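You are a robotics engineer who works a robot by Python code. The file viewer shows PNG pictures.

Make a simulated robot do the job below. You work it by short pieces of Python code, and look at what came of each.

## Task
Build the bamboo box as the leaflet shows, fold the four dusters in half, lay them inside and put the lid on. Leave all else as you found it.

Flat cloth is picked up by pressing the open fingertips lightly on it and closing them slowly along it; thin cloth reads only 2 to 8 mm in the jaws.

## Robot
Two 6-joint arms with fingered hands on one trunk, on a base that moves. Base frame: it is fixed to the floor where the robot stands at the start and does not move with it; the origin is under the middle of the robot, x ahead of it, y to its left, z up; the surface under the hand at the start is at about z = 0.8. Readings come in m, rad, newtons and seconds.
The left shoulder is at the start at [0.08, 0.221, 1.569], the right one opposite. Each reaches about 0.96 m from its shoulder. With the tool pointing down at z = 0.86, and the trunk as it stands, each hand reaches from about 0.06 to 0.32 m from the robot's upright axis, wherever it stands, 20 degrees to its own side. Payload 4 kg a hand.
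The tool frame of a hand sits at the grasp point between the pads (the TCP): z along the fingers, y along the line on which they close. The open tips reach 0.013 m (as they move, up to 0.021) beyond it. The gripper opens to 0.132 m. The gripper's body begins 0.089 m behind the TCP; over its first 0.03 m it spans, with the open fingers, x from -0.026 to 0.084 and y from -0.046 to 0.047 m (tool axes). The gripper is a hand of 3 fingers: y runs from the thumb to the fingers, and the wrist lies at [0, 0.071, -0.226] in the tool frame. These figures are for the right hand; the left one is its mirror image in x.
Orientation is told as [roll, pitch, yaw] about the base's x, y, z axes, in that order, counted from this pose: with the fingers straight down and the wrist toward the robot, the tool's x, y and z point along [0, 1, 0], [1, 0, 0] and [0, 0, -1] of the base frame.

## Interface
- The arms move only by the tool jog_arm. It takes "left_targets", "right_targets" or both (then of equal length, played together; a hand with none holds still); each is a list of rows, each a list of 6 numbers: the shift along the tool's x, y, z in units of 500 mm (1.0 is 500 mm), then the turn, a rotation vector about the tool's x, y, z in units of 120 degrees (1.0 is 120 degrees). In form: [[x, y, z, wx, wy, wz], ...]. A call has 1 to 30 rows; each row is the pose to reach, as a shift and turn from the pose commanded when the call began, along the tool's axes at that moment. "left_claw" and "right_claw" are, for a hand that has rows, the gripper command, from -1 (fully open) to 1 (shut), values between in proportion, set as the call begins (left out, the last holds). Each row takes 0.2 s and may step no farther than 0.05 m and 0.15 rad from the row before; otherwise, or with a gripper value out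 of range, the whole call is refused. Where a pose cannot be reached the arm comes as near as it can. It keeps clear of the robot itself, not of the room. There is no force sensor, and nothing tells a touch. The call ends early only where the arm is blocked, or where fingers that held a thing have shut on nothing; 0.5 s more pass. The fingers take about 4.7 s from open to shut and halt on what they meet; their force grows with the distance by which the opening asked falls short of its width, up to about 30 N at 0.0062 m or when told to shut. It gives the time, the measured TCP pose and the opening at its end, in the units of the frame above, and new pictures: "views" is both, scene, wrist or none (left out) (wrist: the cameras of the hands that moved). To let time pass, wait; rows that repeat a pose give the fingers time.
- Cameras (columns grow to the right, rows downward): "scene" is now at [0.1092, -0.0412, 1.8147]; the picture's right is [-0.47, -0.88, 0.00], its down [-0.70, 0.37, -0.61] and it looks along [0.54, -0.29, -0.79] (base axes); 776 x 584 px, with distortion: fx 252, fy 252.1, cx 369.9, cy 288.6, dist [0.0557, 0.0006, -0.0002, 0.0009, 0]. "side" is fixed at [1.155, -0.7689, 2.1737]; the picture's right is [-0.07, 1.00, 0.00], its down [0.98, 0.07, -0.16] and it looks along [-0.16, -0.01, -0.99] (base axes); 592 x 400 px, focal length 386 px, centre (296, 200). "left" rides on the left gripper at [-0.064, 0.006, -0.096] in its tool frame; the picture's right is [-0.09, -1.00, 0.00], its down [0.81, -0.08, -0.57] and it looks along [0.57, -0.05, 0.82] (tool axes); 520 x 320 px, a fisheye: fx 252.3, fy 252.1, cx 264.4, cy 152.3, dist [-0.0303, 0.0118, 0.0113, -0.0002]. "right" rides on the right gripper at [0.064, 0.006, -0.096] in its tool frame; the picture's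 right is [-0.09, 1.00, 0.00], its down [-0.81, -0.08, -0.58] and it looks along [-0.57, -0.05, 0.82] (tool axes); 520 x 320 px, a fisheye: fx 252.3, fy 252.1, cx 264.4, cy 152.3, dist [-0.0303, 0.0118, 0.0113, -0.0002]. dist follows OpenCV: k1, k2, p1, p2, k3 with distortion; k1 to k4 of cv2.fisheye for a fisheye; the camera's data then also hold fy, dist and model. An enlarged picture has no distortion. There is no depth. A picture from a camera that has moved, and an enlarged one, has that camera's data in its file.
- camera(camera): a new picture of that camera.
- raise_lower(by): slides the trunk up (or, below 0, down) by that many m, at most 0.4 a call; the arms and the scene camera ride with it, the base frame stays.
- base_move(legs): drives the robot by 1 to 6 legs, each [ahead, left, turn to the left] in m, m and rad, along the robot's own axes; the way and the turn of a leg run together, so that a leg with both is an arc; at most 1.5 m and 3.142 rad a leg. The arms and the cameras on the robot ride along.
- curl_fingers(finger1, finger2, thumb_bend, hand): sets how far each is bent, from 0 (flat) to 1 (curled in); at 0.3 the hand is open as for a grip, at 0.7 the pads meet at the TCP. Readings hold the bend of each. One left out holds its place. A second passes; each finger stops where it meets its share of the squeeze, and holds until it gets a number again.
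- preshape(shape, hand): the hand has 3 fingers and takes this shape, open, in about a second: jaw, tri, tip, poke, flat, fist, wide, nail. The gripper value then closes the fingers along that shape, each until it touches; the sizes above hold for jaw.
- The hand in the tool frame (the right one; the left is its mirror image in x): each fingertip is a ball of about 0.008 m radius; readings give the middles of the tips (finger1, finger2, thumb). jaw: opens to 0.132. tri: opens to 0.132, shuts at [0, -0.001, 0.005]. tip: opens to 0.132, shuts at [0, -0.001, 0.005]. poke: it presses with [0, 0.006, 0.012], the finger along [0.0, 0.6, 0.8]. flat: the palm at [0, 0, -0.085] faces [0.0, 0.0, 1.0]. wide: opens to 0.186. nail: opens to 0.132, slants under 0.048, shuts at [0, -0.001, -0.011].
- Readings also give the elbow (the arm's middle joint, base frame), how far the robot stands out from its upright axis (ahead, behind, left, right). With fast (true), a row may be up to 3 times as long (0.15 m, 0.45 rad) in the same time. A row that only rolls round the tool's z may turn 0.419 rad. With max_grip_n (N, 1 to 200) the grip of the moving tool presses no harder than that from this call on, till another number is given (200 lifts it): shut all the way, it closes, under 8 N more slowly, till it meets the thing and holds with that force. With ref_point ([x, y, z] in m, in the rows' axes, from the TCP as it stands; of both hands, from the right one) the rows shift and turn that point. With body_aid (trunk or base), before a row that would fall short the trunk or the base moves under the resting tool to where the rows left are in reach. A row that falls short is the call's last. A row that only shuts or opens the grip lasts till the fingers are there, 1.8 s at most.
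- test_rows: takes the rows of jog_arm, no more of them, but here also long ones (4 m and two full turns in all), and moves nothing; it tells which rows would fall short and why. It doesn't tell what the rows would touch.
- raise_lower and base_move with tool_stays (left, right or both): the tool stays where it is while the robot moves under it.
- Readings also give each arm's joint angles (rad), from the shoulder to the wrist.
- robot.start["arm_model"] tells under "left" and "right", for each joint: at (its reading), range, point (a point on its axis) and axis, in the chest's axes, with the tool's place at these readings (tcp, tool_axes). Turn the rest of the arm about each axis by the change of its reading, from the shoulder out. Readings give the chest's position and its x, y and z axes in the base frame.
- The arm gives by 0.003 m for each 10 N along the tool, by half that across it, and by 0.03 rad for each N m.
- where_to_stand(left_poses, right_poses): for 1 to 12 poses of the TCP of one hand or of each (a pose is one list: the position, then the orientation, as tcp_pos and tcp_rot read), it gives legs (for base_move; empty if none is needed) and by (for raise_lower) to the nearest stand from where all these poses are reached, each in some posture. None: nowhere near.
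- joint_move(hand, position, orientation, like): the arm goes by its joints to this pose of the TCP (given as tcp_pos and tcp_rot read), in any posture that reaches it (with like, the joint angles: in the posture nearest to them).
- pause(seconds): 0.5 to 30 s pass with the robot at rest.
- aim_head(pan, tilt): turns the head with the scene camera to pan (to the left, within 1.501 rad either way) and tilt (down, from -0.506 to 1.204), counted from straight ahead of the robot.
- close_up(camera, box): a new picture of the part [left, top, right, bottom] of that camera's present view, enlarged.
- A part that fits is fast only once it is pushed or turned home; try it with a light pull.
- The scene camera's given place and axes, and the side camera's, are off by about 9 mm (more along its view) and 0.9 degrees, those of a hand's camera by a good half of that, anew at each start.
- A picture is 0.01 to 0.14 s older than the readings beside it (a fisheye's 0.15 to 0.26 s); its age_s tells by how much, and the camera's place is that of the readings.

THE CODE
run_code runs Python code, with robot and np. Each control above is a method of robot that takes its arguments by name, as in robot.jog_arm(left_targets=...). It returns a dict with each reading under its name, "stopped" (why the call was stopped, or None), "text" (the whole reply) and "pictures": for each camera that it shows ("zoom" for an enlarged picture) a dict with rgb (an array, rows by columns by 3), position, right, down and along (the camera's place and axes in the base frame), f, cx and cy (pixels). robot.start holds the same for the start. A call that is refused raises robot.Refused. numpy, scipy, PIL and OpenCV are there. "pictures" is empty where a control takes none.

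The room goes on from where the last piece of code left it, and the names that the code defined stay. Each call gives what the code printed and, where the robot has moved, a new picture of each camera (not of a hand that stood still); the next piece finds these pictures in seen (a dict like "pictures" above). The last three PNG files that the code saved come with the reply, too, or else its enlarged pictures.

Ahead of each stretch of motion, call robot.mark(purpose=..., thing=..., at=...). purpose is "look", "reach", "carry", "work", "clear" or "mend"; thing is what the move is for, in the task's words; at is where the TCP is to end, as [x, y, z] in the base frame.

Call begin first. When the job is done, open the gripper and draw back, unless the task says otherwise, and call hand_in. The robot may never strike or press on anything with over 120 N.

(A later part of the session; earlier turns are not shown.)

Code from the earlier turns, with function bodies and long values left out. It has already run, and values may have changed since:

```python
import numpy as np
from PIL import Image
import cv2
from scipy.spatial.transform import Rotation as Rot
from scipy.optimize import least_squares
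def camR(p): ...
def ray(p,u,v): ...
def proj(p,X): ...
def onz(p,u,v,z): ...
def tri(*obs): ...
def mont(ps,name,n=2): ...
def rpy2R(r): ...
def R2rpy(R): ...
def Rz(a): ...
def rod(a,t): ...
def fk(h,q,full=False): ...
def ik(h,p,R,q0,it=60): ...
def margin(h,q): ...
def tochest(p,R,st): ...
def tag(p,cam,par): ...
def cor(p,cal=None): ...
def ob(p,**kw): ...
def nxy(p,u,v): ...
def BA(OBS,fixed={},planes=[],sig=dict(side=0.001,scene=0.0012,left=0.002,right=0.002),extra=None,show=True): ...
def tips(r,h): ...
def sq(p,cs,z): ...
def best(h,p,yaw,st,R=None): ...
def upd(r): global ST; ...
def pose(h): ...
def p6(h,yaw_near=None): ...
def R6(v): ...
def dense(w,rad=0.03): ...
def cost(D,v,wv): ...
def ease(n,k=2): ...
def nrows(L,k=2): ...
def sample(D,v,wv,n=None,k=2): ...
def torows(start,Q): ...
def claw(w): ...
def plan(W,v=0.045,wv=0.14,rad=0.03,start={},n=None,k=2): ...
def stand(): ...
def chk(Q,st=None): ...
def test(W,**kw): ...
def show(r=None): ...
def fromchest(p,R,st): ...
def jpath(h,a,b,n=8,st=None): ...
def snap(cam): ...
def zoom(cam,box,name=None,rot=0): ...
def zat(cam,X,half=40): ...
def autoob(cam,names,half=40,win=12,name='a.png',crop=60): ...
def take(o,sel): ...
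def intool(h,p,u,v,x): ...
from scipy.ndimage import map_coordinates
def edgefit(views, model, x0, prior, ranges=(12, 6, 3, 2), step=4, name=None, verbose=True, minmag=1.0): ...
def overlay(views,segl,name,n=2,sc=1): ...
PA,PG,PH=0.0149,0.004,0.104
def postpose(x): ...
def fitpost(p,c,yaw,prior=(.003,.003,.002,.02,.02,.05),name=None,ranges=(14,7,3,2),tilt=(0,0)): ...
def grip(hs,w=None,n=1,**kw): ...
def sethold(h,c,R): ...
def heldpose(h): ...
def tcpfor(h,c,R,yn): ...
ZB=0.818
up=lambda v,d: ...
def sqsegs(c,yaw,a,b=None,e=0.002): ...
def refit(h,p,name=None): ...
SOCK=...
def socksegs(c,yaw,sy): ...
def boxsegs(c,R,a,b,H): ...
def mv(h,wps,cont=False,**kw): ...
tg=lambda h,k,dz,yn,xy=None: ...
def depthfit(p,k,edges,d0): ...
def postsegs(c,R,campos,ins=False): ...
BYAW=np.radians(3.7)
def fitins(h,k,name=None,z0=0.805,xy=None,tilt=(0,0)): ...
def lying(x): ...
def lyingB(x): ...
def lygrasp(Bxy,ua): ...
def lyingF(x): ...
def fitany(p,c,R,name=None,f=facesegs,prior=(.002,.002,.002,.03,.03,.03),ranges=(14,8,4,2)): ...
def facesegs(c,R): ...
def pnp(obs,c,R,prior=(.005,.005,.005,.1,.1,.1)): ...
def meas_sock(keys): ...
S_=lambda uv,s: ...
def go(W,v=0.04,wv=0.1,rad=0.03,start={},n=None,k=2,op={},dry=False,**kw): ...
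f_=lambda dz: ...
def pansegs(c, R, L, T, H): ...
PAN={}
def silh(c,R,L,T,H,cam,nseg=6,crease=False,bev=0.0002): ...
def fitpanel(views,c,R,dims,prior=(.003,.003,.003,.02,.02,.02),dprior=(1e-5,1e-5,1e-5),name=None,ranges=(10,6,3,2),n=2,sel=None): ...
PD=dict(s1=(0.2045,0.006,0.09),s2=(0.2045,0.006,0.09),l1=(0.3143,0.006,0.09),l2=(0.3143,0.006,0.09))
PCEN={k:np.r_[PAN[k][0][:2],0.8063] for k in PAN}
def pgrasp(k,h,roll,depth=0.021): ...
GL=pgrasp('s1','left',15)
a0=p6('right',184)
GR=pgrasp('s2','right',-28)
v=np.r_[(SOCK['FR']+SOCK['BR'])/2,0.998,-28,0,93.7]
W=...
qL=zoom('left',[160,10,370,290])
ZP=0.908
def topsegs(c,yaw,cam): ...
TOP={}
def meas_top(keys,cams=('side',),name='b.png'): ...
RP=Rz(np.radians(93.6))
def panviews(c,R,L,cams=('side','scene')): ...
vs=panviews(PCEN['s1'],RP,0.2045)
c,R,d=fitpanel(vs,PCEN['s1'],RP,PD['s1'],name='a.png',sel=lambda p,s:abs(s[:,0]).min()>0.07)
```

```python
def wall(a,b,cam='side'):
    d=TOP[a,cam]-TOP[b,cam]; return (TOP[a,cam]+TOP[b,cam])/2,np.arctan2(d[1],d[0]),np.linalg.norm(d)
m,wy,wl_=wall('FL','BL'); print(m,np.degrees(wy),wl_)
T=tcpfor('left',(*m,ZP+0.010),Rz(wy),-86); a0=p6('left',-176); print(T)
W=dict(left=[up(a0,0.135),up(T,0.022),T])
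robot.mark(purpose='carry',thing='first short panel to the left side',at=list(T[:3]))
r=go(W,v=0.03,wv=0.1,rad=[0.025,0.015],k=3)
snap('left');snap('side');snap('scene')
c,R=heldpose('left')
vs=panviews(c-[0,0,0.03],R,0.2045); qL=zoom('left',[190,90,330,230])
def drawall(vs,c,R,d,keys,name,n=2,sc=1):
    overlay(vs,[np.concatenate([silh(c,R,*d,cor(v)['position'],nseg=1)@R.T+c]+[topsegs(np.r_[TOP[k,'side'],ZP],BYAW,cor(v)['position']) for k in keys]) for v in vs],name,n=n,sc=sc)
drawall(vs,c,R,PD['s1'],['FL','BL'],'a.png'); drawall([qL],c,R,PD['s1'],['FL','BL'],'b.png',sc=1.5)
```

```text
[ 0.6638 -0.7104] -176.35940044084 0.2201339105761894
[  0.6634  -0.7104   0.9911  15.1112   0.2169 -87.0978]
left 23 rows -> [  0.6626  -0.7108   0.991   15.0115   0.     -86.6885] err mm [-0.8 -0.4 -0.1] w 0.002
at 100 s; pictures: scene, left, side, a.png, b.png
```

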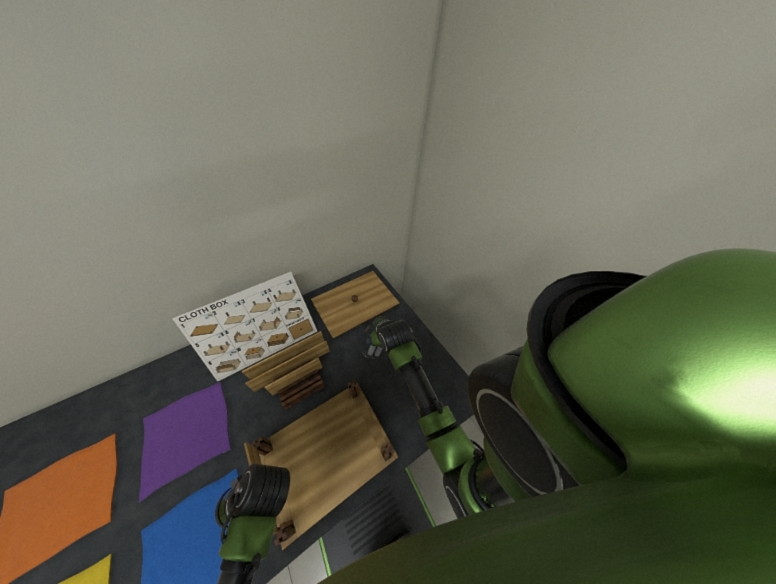

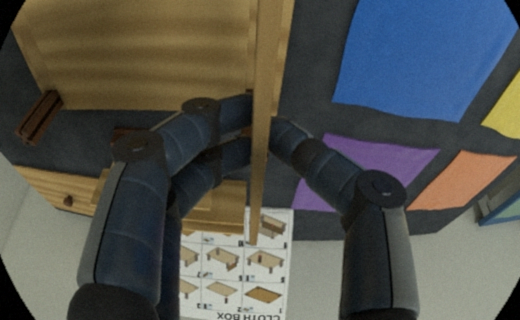

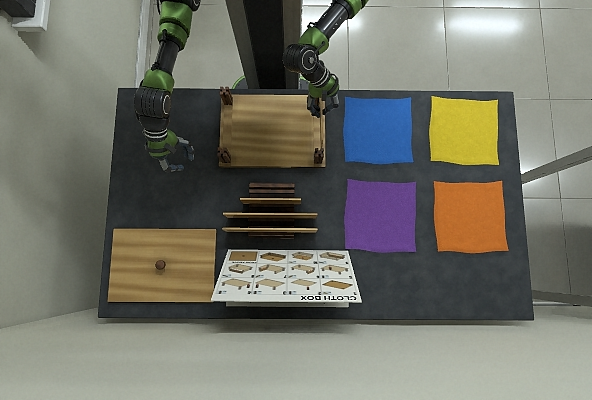

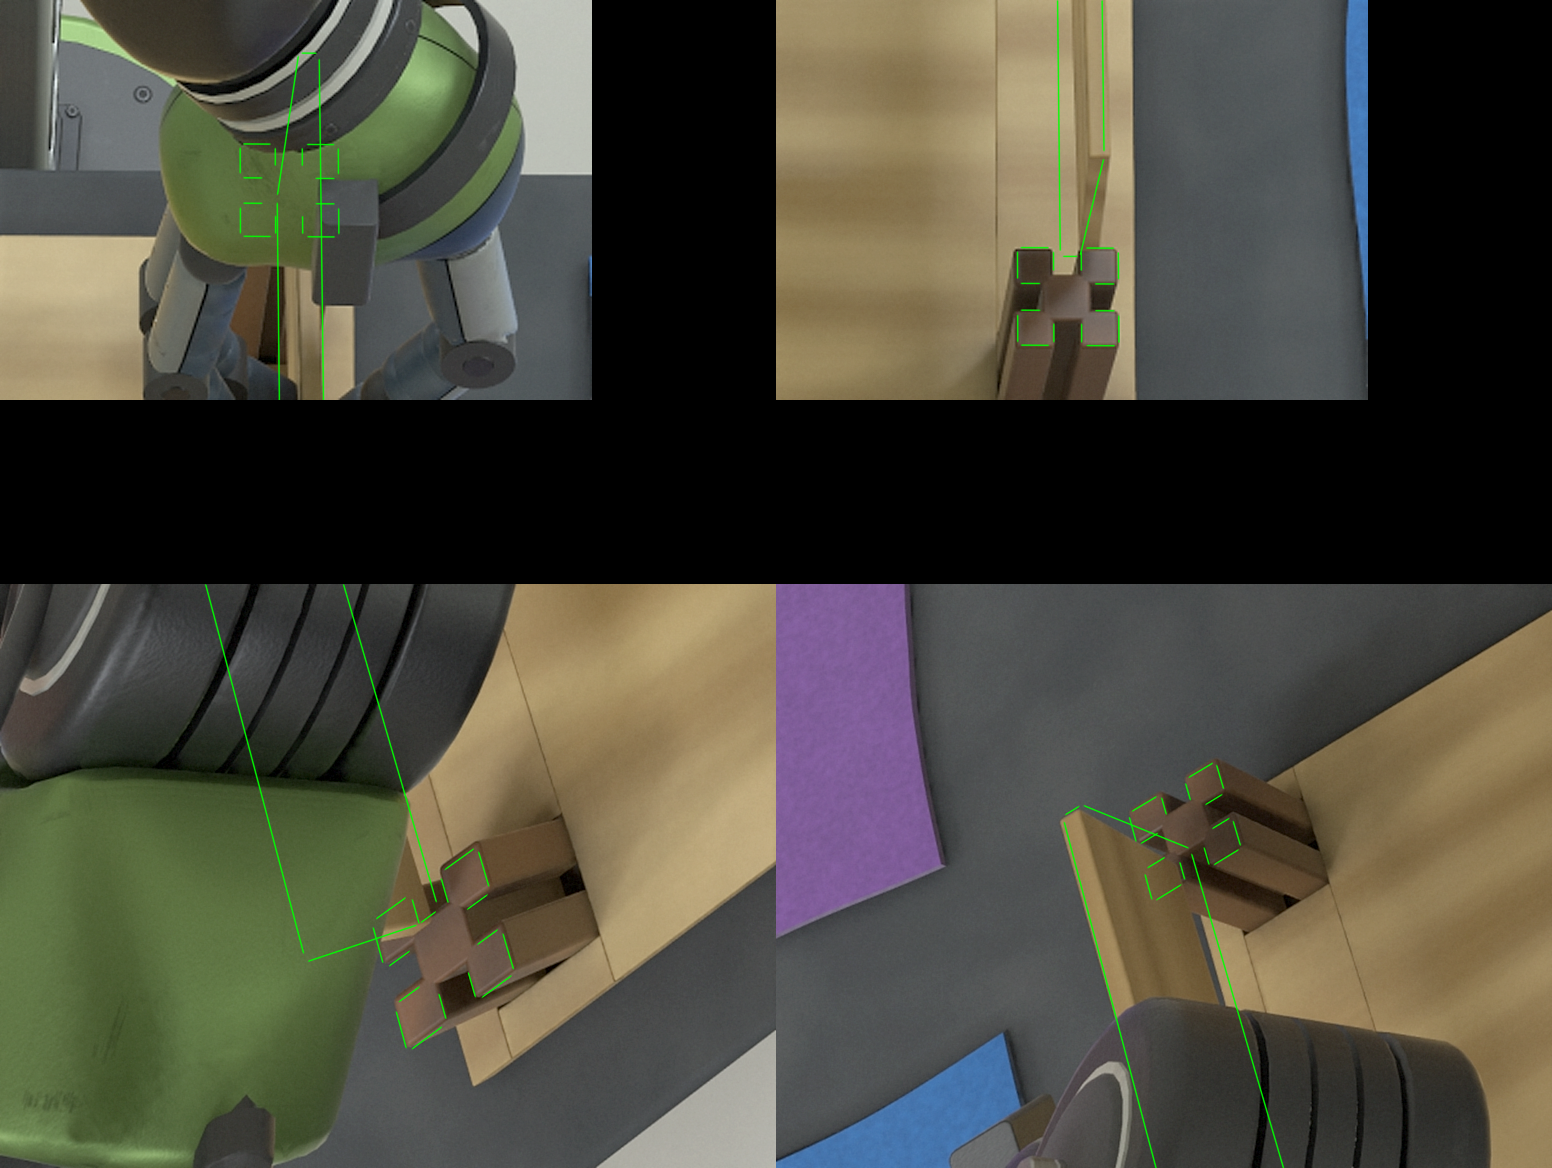

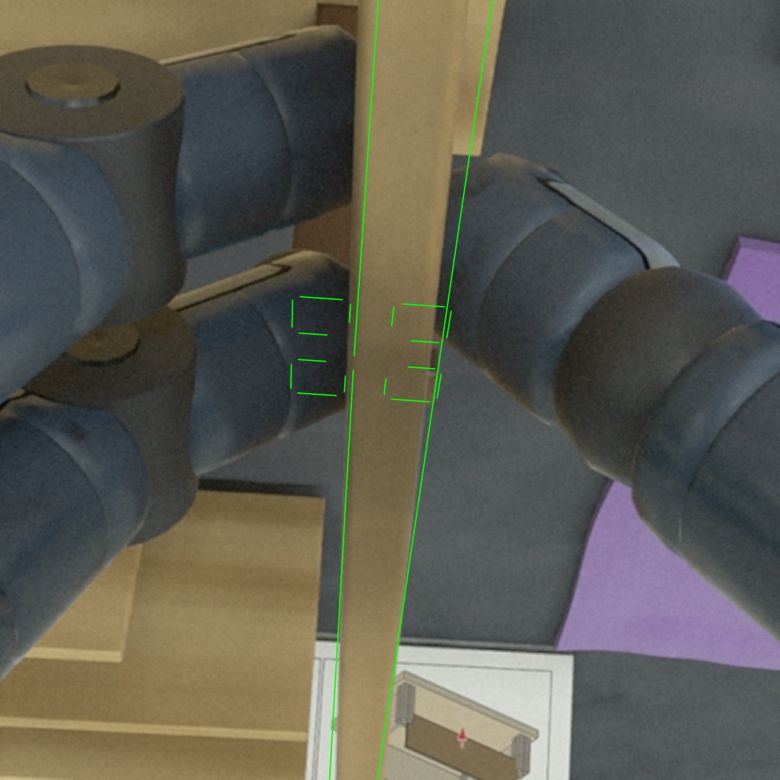

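```python
def pnpl(pts,lines,c,R,prior=(.004,.004,.003,.08,.08,.05)):
    ps=lambda x:(c+x[:3],Rot.from_rotvec(x[3:]).as_matrix()@R)
    def res(x):
        cc,RR=ps(x); r=[proj(cor(p),RR@np.array(L)+cc)[0]-uv for p,L,uv in pts]
        for p,La,Lb,uvs in lines:
            a,b=proj(cor(p),np.array([La,Lb])@RR.T+cc); t=(b-a)/np.linalg.norm(b-a); w=np.array(uvs,float)-a; r.append(w[:,0]*t[1]-w[:,1]*t[0])
        return np.concatenate(r+[x/np.array(prior)])
    s=least_squares(res,np.zeros(6),x_scale=0.001); print('res',s.fun[:-6].round(1),'d mm',(s.x[:3]*1e3).round(1),'deg',np.degrees(s.x[3:]).round(2)); return ps(s.x)
# local x points to the robot, local y to the right (-y)
L2=0.10225;t=0.003;Hh=0.09
c1,R1=pnpl([(vs[1],(-L2,t,Hh),(315,155)),(vs[1],(-L2,-t,Hh),(333,155)),(vs[3],(-L2,-t,Hh),(285,238)),(vs[3],(-L2,t,Hh),(301,226))],
 [(vs[1],(-L2,t,0),(L2,t,0),[(296,0),(304,245)]),(vs[3],(-L2,t,0),(L2,t,0),[(417,330),(444,419)]),(qL,(-L2,t,Hh),(0.03,t,Hh),[(357/1.5,30/1.5),(337/1.5,760/1.5)]),(qL,(-L2,-t,Hh),(0.03,-t,Hh),[(445/1.5,200/1.5),(388/1.5,740/1.5)])],c,R)
qL2=zoom('left',[190,0,340,260])
def vis(p,s):
    if p['cam']=='left': return s[:,2].min()>0.08 and s[:,0].max()<0.05
    if p is vs[1]: return s[:,0].max()<-0.035
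    if p is vs[3]: return s[:,0].max()<-0.05
    return s[:,0].min()>0.08 and s[:,2].max()<0.03
c2,R2,d=fitpanel([vs[1],qL2,vs[2],vs[3]],c1,R1,PD['s1'],prior=(.001,.001,.001,.01,.01,.01),ranges=(4,3,2),name='a.png',sel=vis)
```

```text
res [-3.6  0.9  0.9  0.1 -2.7  0.9  2.   0.3 -1.6 -1.1  1.7  0.8  0.2  0.2 -0.3  0.9] d mm [-1.5  3.5 -1.2] deg [2.71 0.33 1.27]
edgefit n 362 med |r| px 0.22 inl 0.86
panel c [ 0.6606 -0.7077  0.9184] yaw -174.81 slope 1.18 lean 2.61 dims [0.2045 0.0065 0.09  ]
at 100 s; pictures: a.png
```

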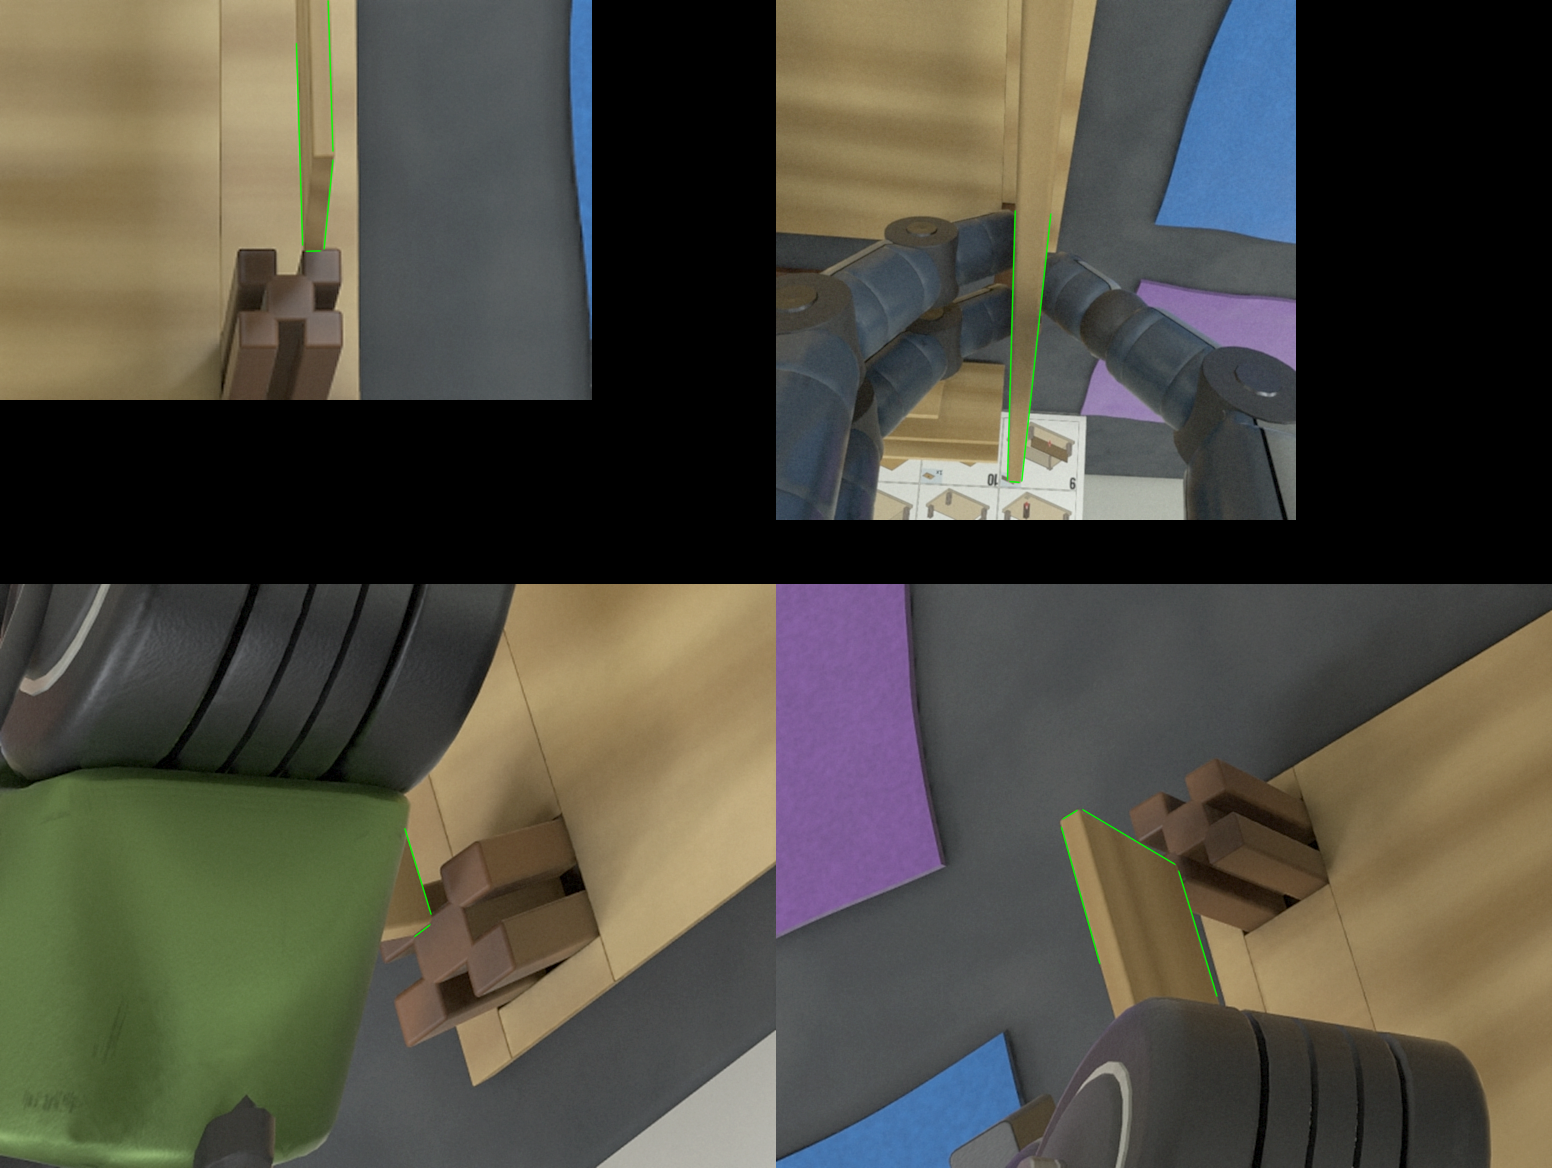

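```python
import inspect
_ls=least_squares
def edgefit(views,model,x0,prior,ranges=(12,6,3,2),step=4,name=None,verbose=True,minmag=1.0):
    x0=np.array(x0,float); x=x0.copy(); C=[cor(p) for p in views]; prior=np.array(prior,float)
    G=[cv2.GaussianBlur(cv2.cvtColor(p['rgb'],cv2.COLOR_RGB2LAB).astype(np.float32),(0,0),1.0) for p in views]
    for rg in ranges:
        M=[]
        for c,g,segs in zip(C,G,model(x)):
            m=[]
            for si,sg in enumerate(segs):
                a,b=proj(c,sg); L=np.linalg.norm(b-a)
                if L<4: continue
                nrm=np.array([-(b-a)[1],(b-a)[0]])/L; tg=(b-a)/L
                N=int(min(12,max(3,L/step))); t=(np.arange(N)+0.5)/N
                P=a+(b-a)*t[:,None]; ok=(P[:,0]>rg+2)&(P[:,0]<g.shape[1]-rg-3)&(P[:,1]>rg+2)&(P[:,1]<g.shape[0]-rg-3)
                s=np.arange(-rg-1,rg+1.01,0.5)
                for p_ in P[ok]:
                    pr=0
                    for o in(-1.5,0,1.5):
                        q=p_+o*tg+s[:,None]*nrm; pr=pr+np.array([map_coordinates(g[...,k],[q[:,1],q[:,0]],order=1) for k in range(3)])/3
                    d=np.linalg.norm(pr[:,2:]-pr[:,:-2],axis=0); dw=d*np.exp(-0.5*(s[1:-1]/(1.2*rg))**2); i=int(np.argmax(dw))
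                    if i==0 or i==len(d)-1 or d[i]<minmag: continue
                    den=d[i-1]-2*d[i]+d[i+1]; off=np.clip(0.5*(d[i-1]-d[i+1])/den,-1,1) if den<0 else 0
                    m.append((si,*(p_+(s[1+i]+0.5*off)*nrm)))
            M.append(np.array(m).reshape(-1,3))
        def res(x):
            r=[np.zeros(0)]
            for c,m,segs in zip(C,M,model(x)):
                if not len(m): continue
                E=proj(c,np.array(segs).reshape(-1,3)).reshape(-1,2,2)[m[:,0].astype(int)]; t=E[:,1]-E[:,0]; t/=np.linalg.norm(t,axis=1)[:,None]
                w=m[:,1:]-E[:,0]; r.append(w[:,0]*t[:,1]-w[:,1]*t[:,0])
            return np.concatenate(r)
        f=max(0.8,rg/3); rob=lambda r:np.sign(r)*f*np.sqrt(np.log1p((r/f)**2))
        x=x0+prior*_ls(lambda y:np.r_[rob(res(x0+prior*y))/3,y],(x-x0)/prior,diff_step=None).x
    r=res(x)
    if verbose and len(r): print('edgefit n',len(r),'med |r| px %.2f'%np.median(abs(r)),'inl %.2f'%np.mean(abs(r)<1.2))
    if name: overlay(views,model(x),name)
    return x
c2,R2,d=fitpanel([vs[1],qL2,vs[2],vs[3]],c1,R1,(0.2045,0.0062,0.09),prior=(.002,.002,.001,.02,.02,.02),ranges=(4,3,2),sel=vis)
sethold('left',c2,R2)
T=tcpfor('left',(*m,ZP+0.004),Rz(wy),-86); print(T)
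robot.mark(purpose='work',thing='slide first short panel into the left grooves',at=list(T[:3]-[0,0,0.094]))
r=mv('left',[T],v=0.005,wv=0.03)
snap('left');snap('side');snap('scene')
c,R=heldpose('left')
vs=panviews(c-[0,0,0.03],R,0.2045); qL2=zoom('left',[190,0,340,260])
c2,R2,d=fitpanel([vs[1],qL2,vs[2],vs[3]],c,R,(0.2045,0.0062,0.09),prior=(.002,.002,.001,.02,.02,.02),ranges=(6,4,3,2),sel=vis)
drawall([vs[1],qL2,vs[2],vs[3]],c2,R2,PD['s1'],['FL','BL'],'a.png'); print(m,np.degrees(wy))
```

```text
edgefit n 291 med |r| px 0.45 inl 0.88
panel c [ 0.661  -0.7077  0.9181] yaw -174.81 slope 0.85 lean 2.52 dims [0.2045 0.0062 0.09  ]
[  0.664   -0.7104   0.985   15.9411  -2.4961 -88.2369]
left 4 rows -> [  0.664   -0.711    0.9852  15.9855  -2.4064 -88.2928] err mm [ 0.  -0.6  0.2] w 0.002
edgefit n 291 med |r| px 0.45 inl 0.89
panel c [ 0.6636 -0.7107  0.9125] yaw -176.37 slope 0.12 lean 0.21 dims [0.2045 0.0062 0.09  ]
[ 0.6638 -0.7104] -176.35940044084
at 101 s; pictures: scene, left, side, a.png
```

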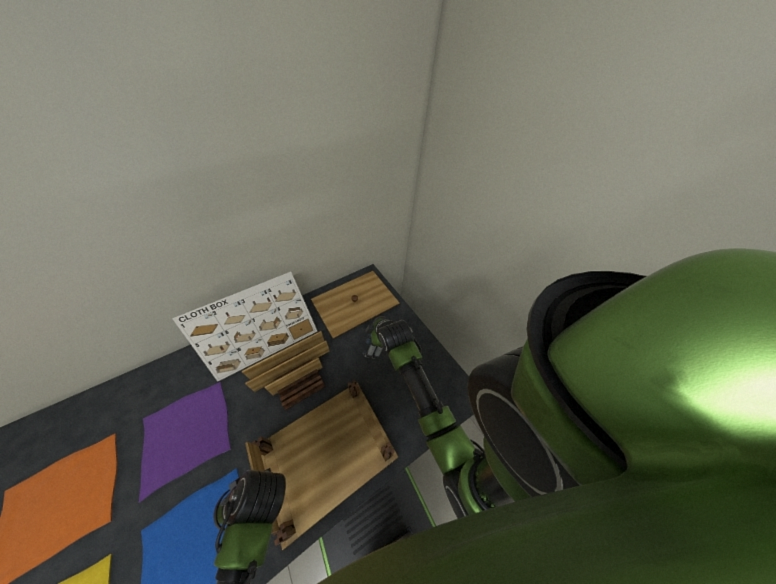

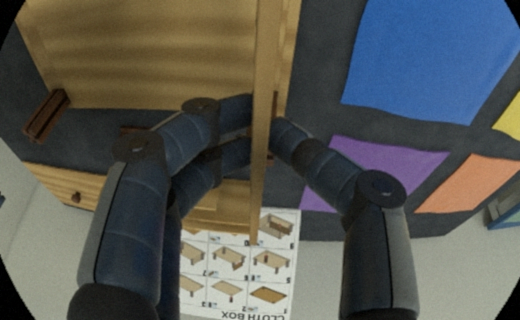

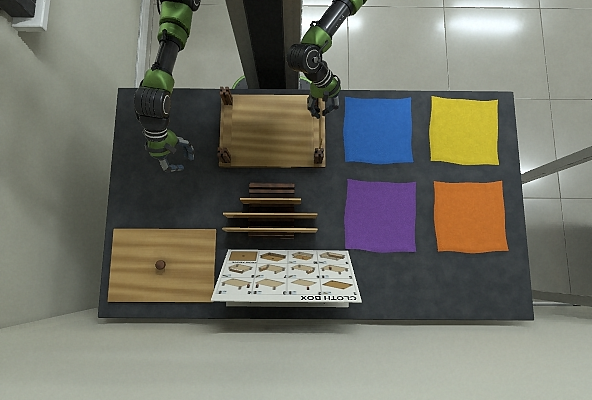

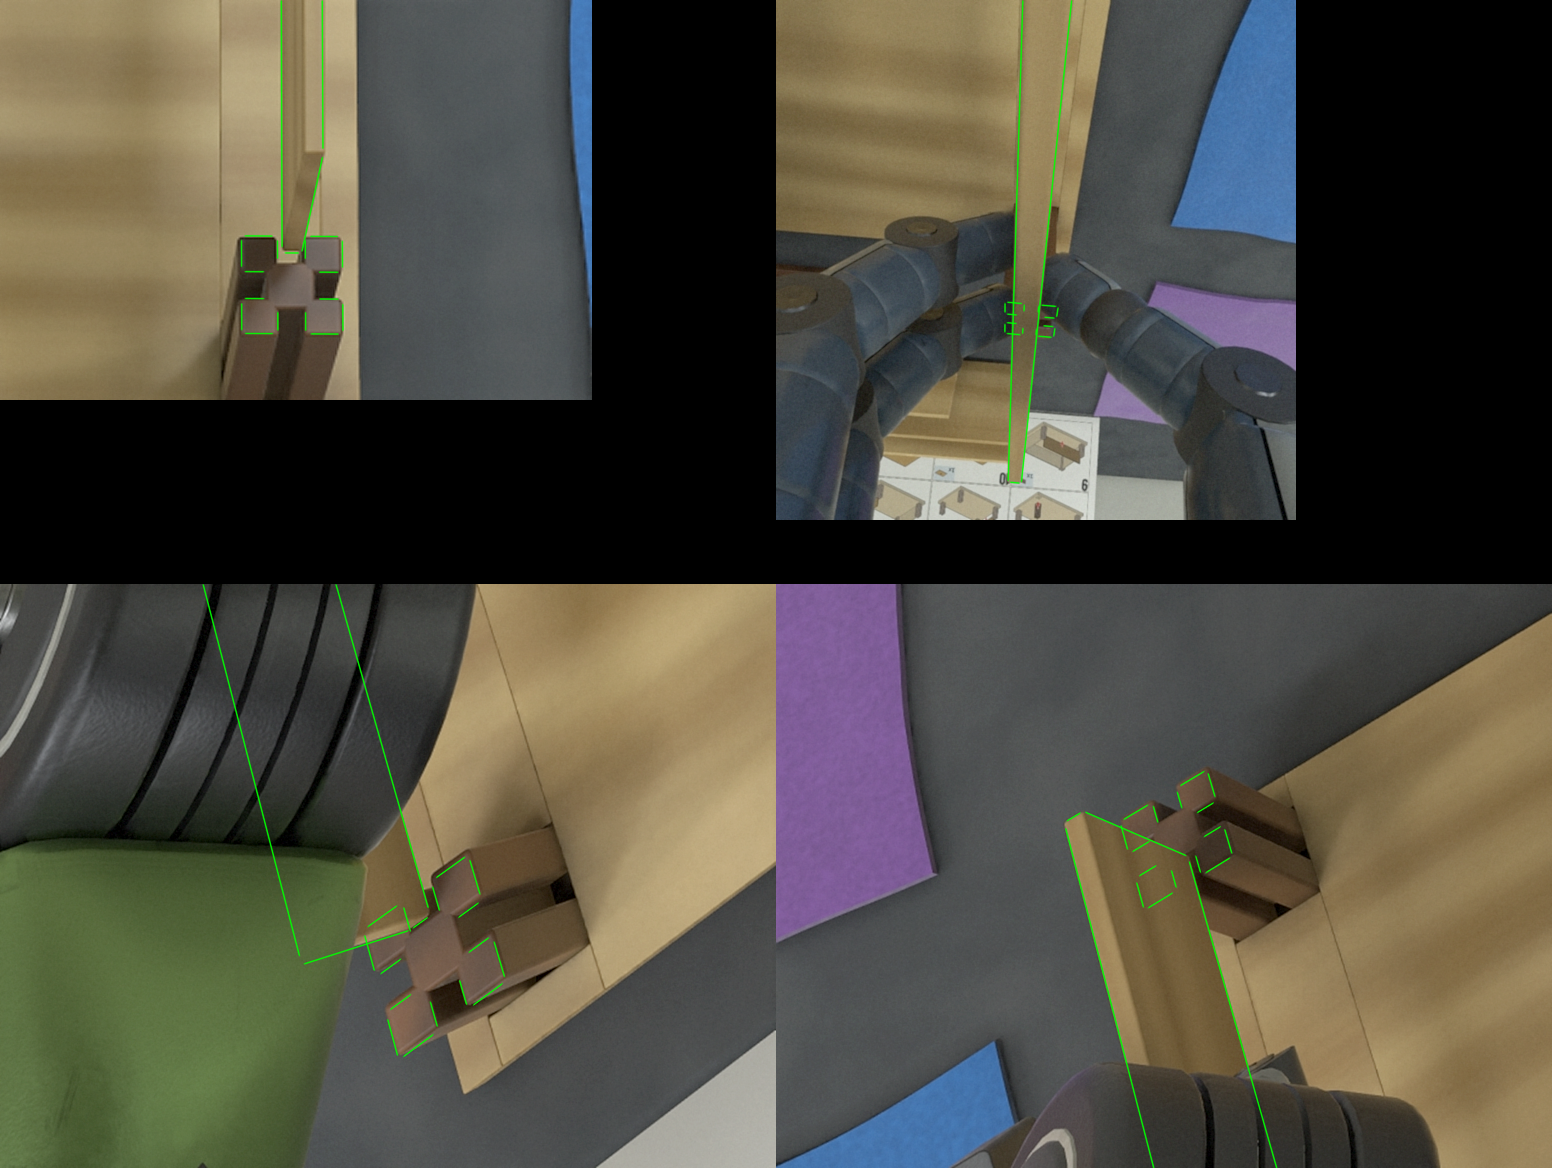

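```python
e1=zat('side',c2+R2@[-0.102,0,0],7); e2=zat('scene',c2+R2@[0.102,0,0],10); e3=zat('scene',c2+R2@[-0.102,0,0],10)
sg=np.concatenate([boxsegs(c2,R2,0.10225,0.003,0.09)[[0,3,6,9]]]+[sqsegs(np.r_[TOP[k,'side'],ZP],BYAW,0.007) for k in('FL','BL')])
overlay([e1,e2,e3],[sg]*3,'a.png',n=3); print(c2+R2@[-0.10225,0,0],c2+R2@[0.10225,0,0],TOP['BL','side'],TOP['FL','side'])
im=Image.open('a.png'); im.resize((im.width*2//3,im.height*2//3),Image.LANCZOS).save('b.png'); mont([e2,e3],'c.png')
import os; os.remove('a.png')
```

```text
[ 0.7657 -0.7042  0.9123] [ 0.5616 -0.7171  0.9127] [ 0.7736 -0.7035] [ 0.554  -0.7174]
at 101 s; pictures: b.png, c.png
```

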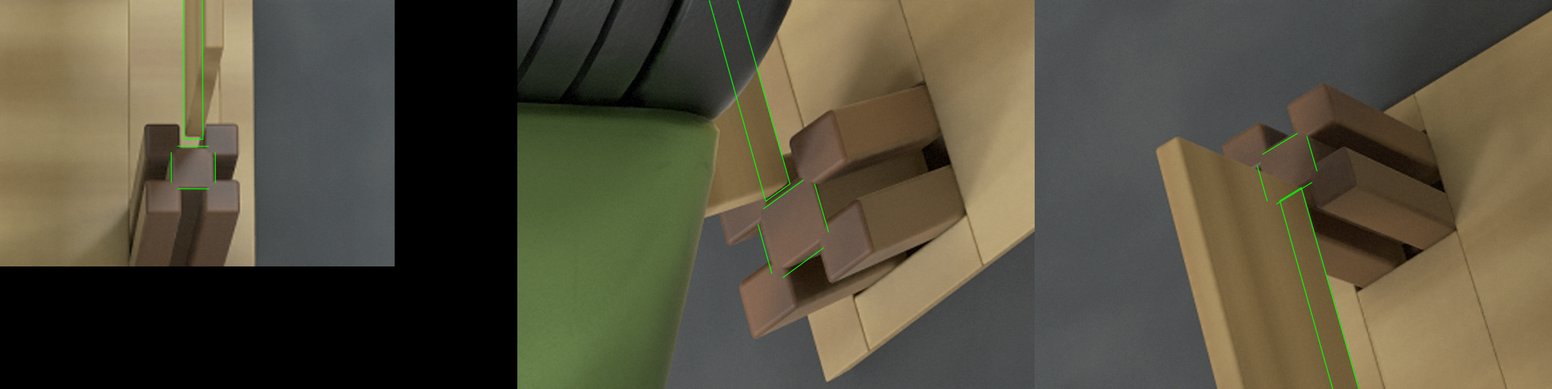

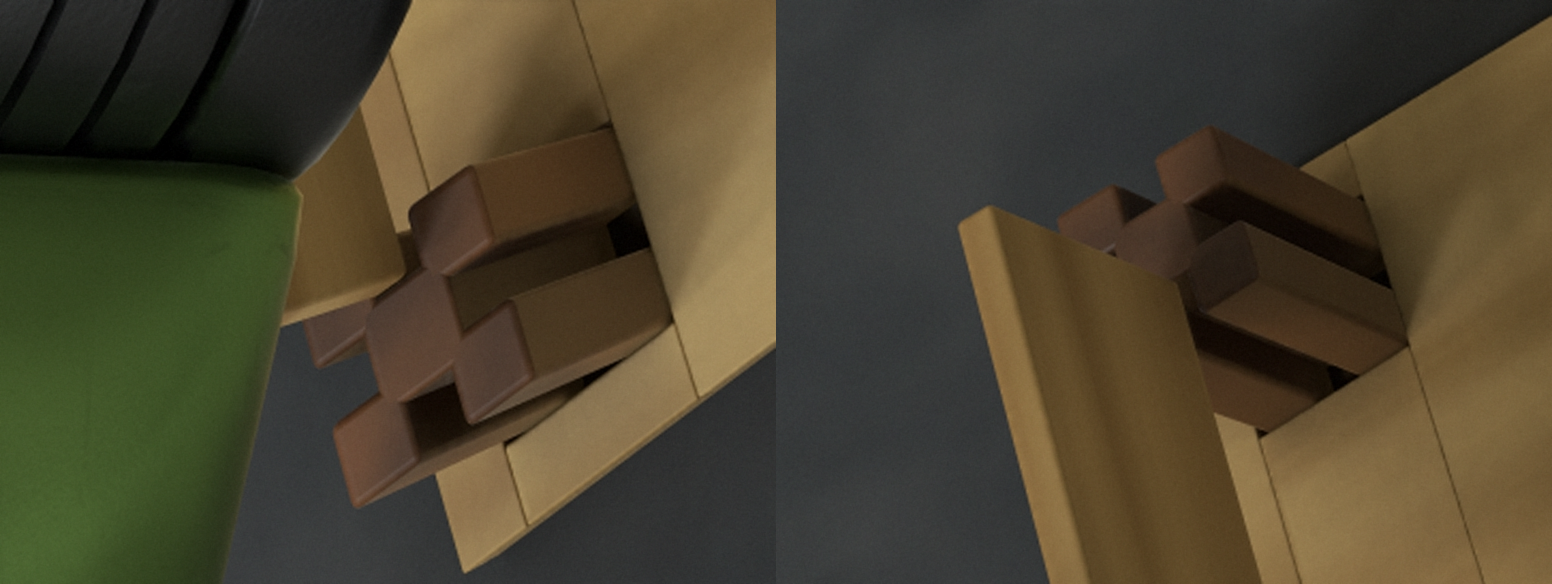

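```python
sethold('left',c2,R2)
f_=lambda z:tcpfor('left',(m[0]+0.0002,m[1],z),Rz(wy),-86)
r=mv('left',[f_(ZP+0.002),f_(ZP-0.010)],v=0.004,rad=0.001)
snap('left');snap('side');snap('scene'); c,R=heldpose('left')
vs=panviews(c-[0,0,0.03],R,0.2045); qL2=zoom('left',[190,0,340,260])
c2,R2,d=fitpanel([vs[1],qL2,vs[3]],c,R,(0.2045,0.0062,0.09),prior=(.002,.002,.001,.02,.02,.02),ranges=(6,4,3,2),sel=lambda p,s:vis(p,s) and (s[:,2].max()>0.03 or s[:,0].min()>-0.09))
drawall([vs[1],qL2,vs[2],vs[3]],c2,R2,PD['s1'],[],'a.png')
```

```text
left 6 rows -> [  0.6638  -0.7101   0.9711  15.9855  -2.4064 -88.2928] err mm [-0.4  0.4  0.4] w 0.002
edgefit n 250 med |r| px 0.40 inl 0.83
panel c [ 0.6633 -0.7105  0.8986] yaw -176.40 slope 0.17 lean -0.28 dims [0.2045 0.0062 0.09  ]
at 102 s; pictures: scene, left, side, a.png
```

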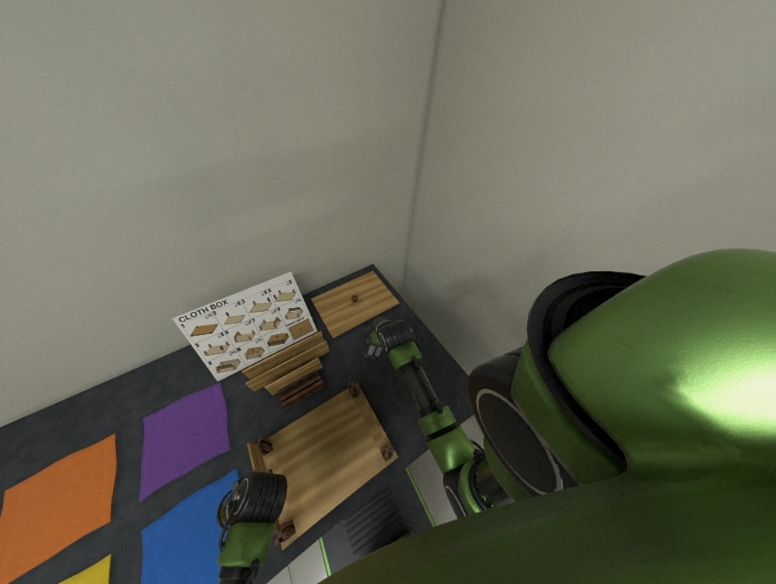

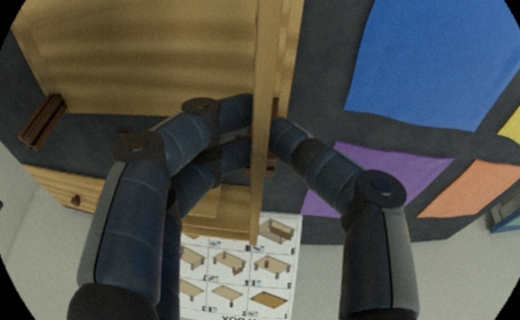

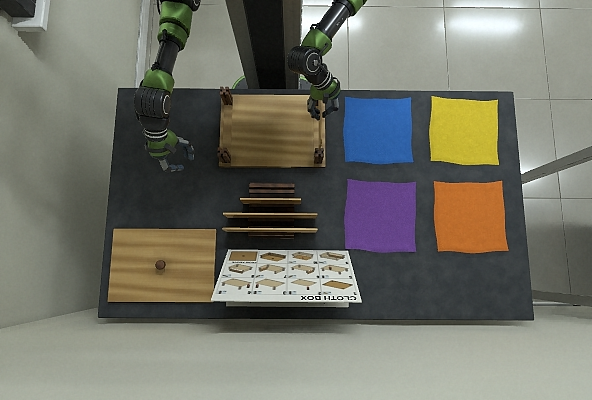

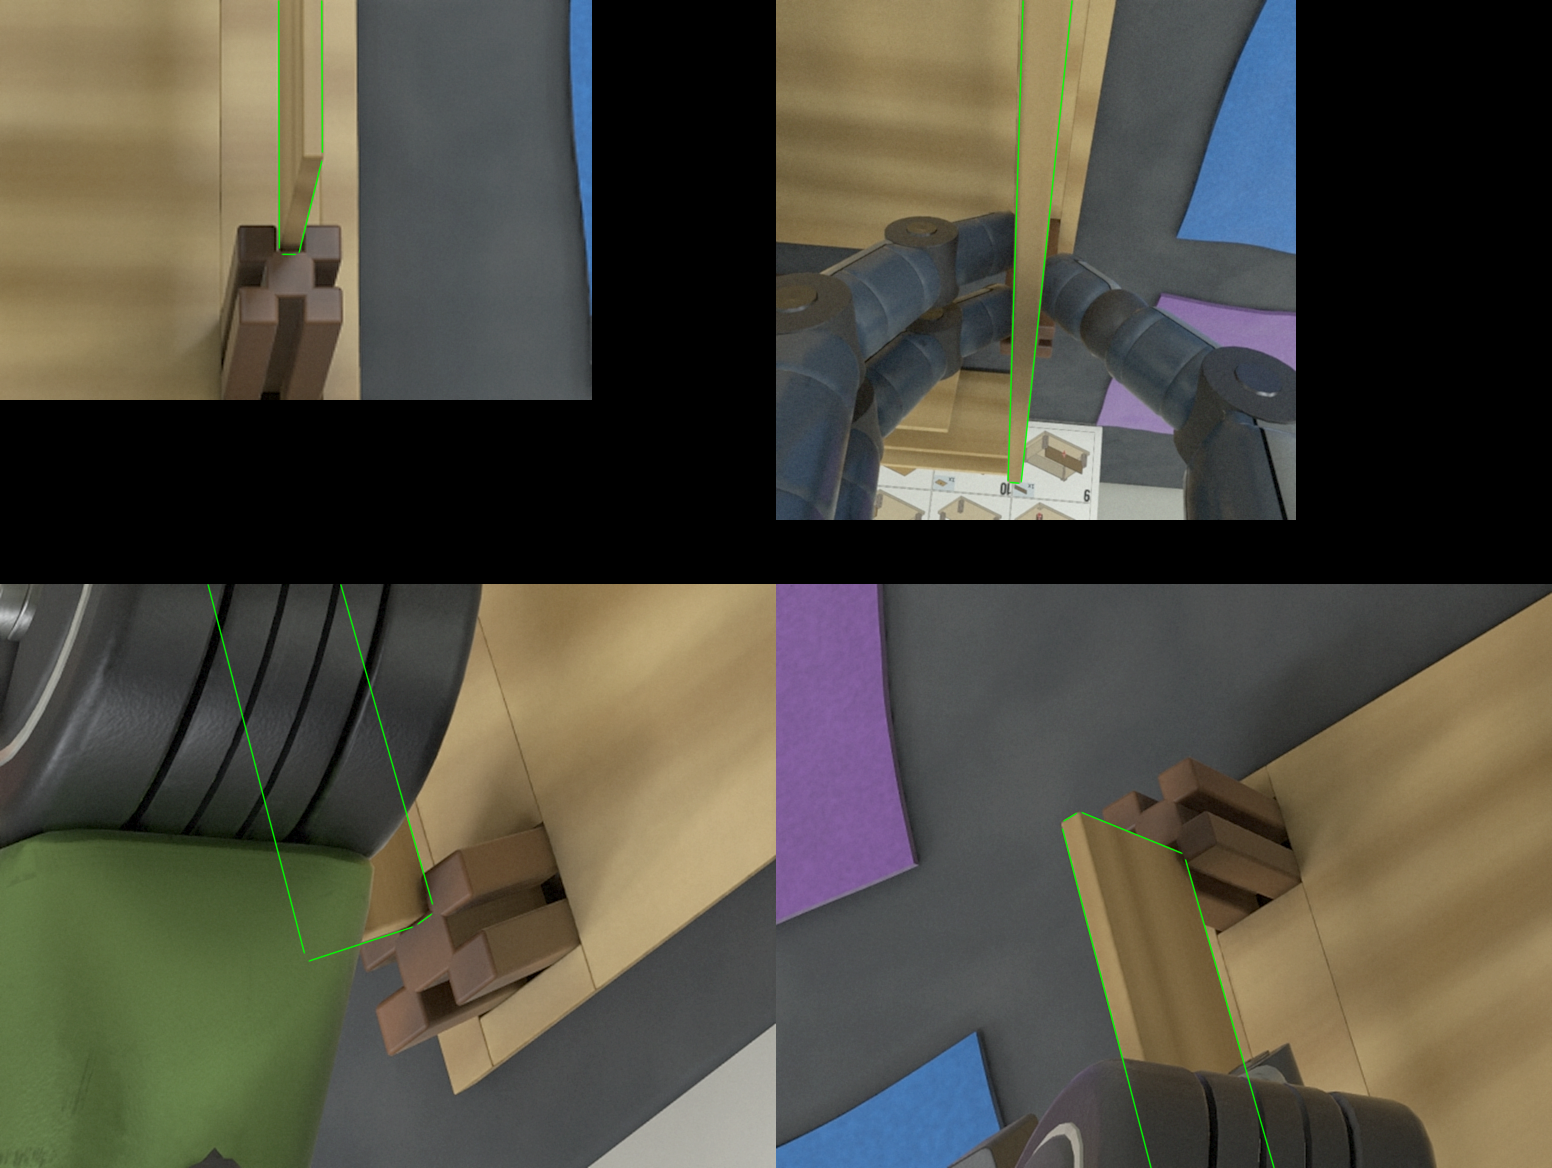

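```python
r=mv('left',[f_(ZB-0.002)],cont=True,v=0.011,k=3)
snap('left');snap('side');snap('scene'); c,R=heldpose('left'); print(c)
vs=panviews(c+[0,0,0.03],R,0.2045); qL2=zoom('left',[190,0,340,260])
drawall([vs[1],qL2,vs[2],vs[3]],c,R,PD['s1'],[],'a.png')
```

```text
left 11 rows -> [  0.664   -0.7103   0.8909  16.1001  -2.4064 -88.2928] err mm [-0.2  0.2  2.2] w 0.002
[ 0.6638 -0.71    0.8182]
at 105 s; pictures: scene, left, side, a.png
```

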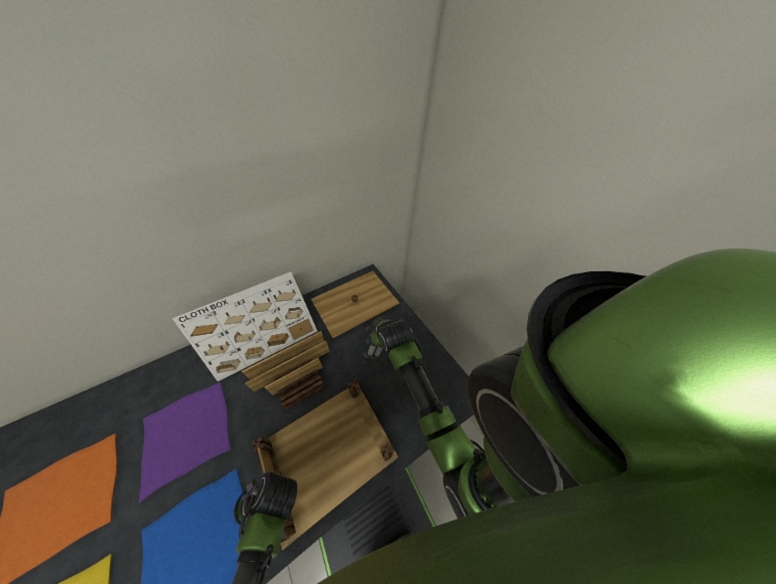

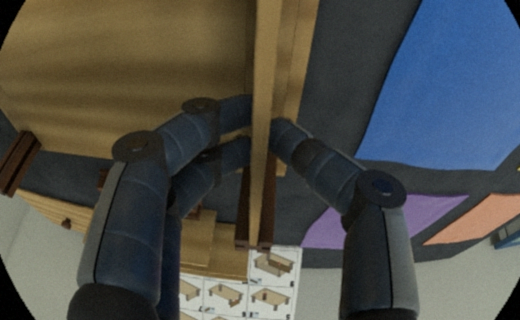

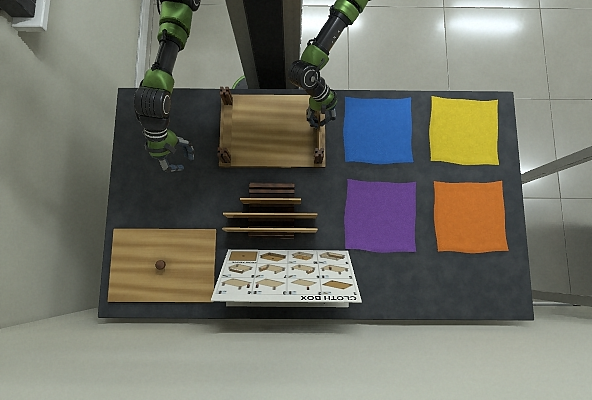

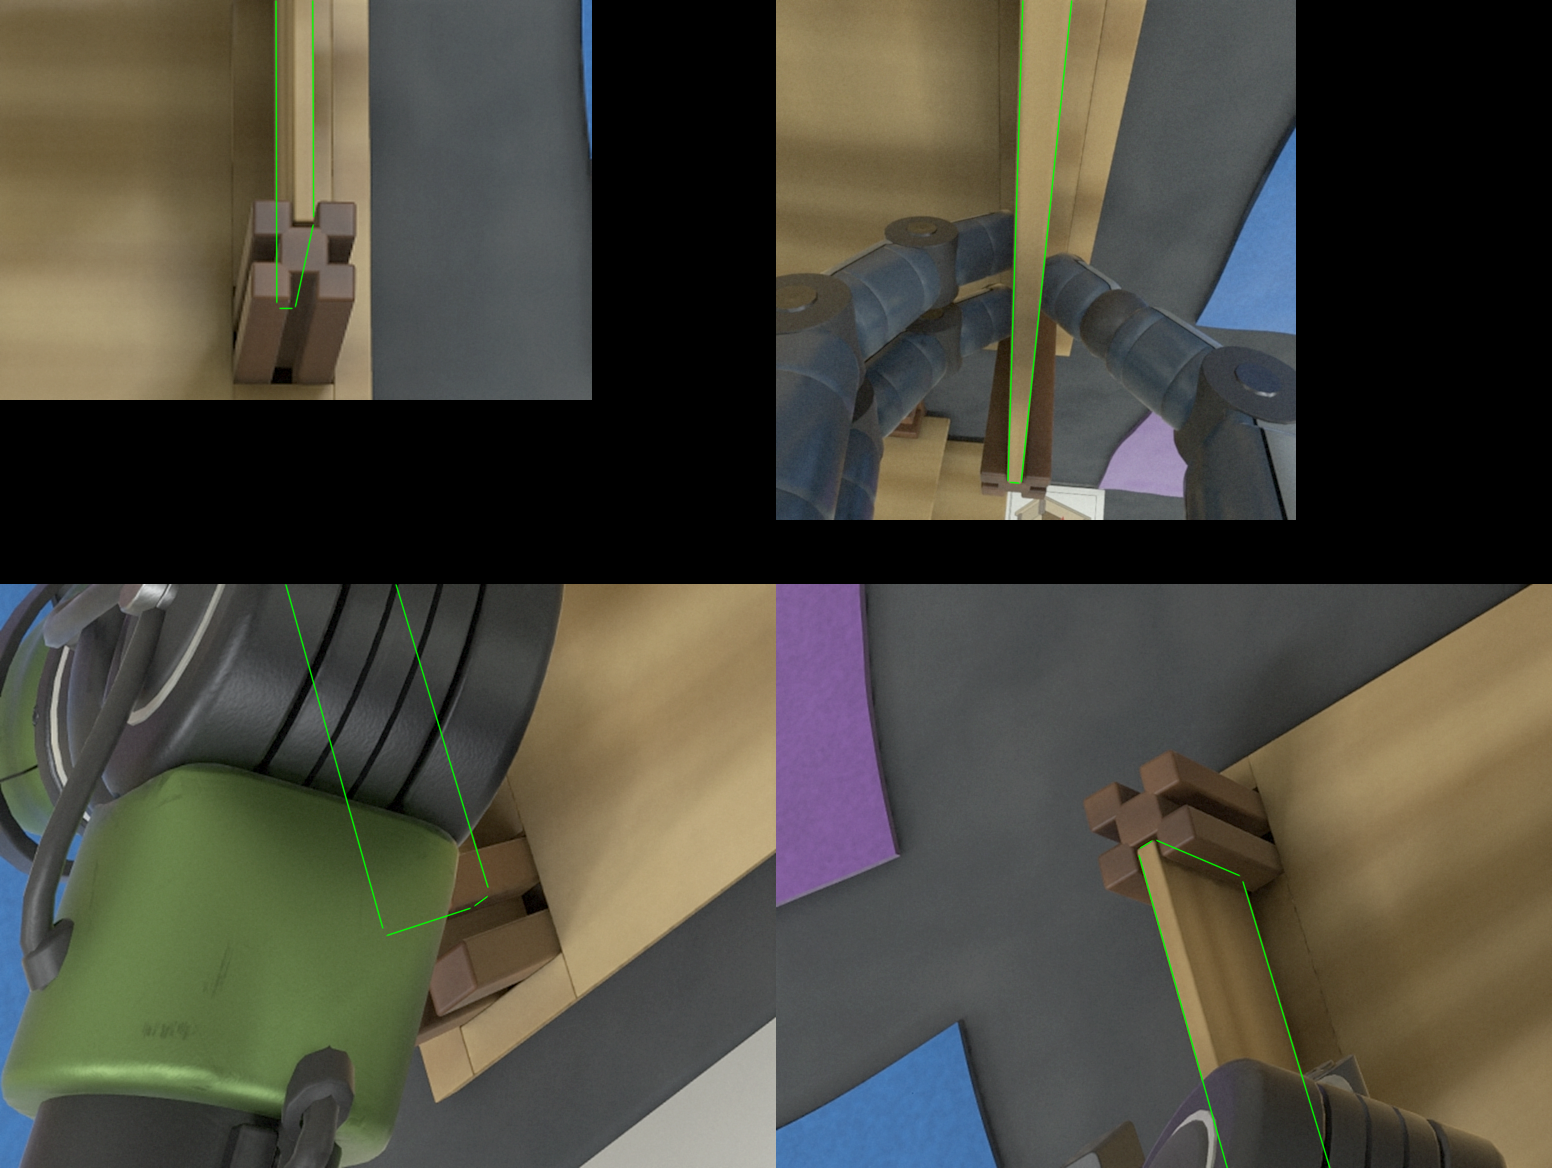

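```python
mR,wyR,wlR=wall('BR','FR'); print(mR,np.degrees(wyR),wlR)
for roll in(-15,-22,-28):
  for dx in(0,0.02):
    print(roll,dx,[round(float(best('right',(mR[0]+dx,mR[1],z),95,stand(),R6(np.r_[0,0,0,roll,pt,95]))[0]),2) for z in(0.99,1.01) for pt in(0,-3)])
```

```text
[ 0.6853 -1.0409] 3.780031956650581 0.22047218283745224
-15 0 [0.03, 0.08, -1.0, 0.04]
-15 0.02 [0.07, 0.11, 0.02, 0.07]
-22 0 [0.07, 0.12, 0.02, 0.08]
-22 0.02 [0.11, 0.16, 0.07, 0.12]
-28 0 [0.08, 0.14, 0.04, 0.1]
-28 0.02 [0.14, 0.19, 0.1, 0.15]
at 105 s; pictures: none, as the robot has not moved
```

```python
GR=pgrasp('s2','right',-25)
robot.mark(purpose='clear',thing='left wall',at=[0.664,-0.71,0.97])
r=grip(['left'],0.026)
a0=p6('left',-88)
W=dict(left=[up(a0,0.085),(0.78,-0.66,0.995,10,0,-115),(0.90,-0.60,1.0,5,0,-145)],right=[up(GR,0.12)+[-0.02,-0.08,0,0,0,-10],up(GR,0.11),up(GR,0.07)])
robot.mark(purpose='reach',thing='second short panel',at=list(GR[:3]))
r=go(W,v=0.035,wv=0.1,rad=0.035,k=3)
snap('right'); qR=zoom('right',[150,10,360,290])
overlay([qR],[np.concatenate([boxsegs(PCEN[k],Rz(np.radians(93.6)),PD[k][0]/2,0.003,0.09)[[4,10]] for k in('s2','l1')])],'a.png',sc=1.3)
meas_top(['FL','BL','FR','BR'])
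```

```text
left w 0.0257 [  0.6638  -0.71     0.8892  15.9855  -2.4064 -88.2928] [[-0.0115, 0.0205, 0.0048], [0.0111, 0.0213, 0.0064], [-0.0001, -0.0221, 0.0043]] None
left 15 rows -> [   0.9003   -0.5998    0.9996    5.3858    0.     -144.901 ] err mm [ 0.3  0.2 -0.4] w 0.026
right 15 rows -> [  0.9459  -0.8601   0.9498 -25.2101   0.1719 183.2998] err mm [ 1.4 -0.8  0.4] w 0.0253
FL side [ 0.5535 -0.7183] yaw 3.8 vs socket [-1.  -0.2]
BL side [ 0.7734 -0.7029] yaw 3.2 vs socket [-1.1 -0.2]
FR side [ 0.5753 -1.0482] yaw 3.9 vs socket [-0.5 -0.7]
BR side [ 0.7941 -1.0317] yaw 4.0 vs socket [-0.9  0.3]
at 110 s; pictures: scene, right, left, side, a.png
```

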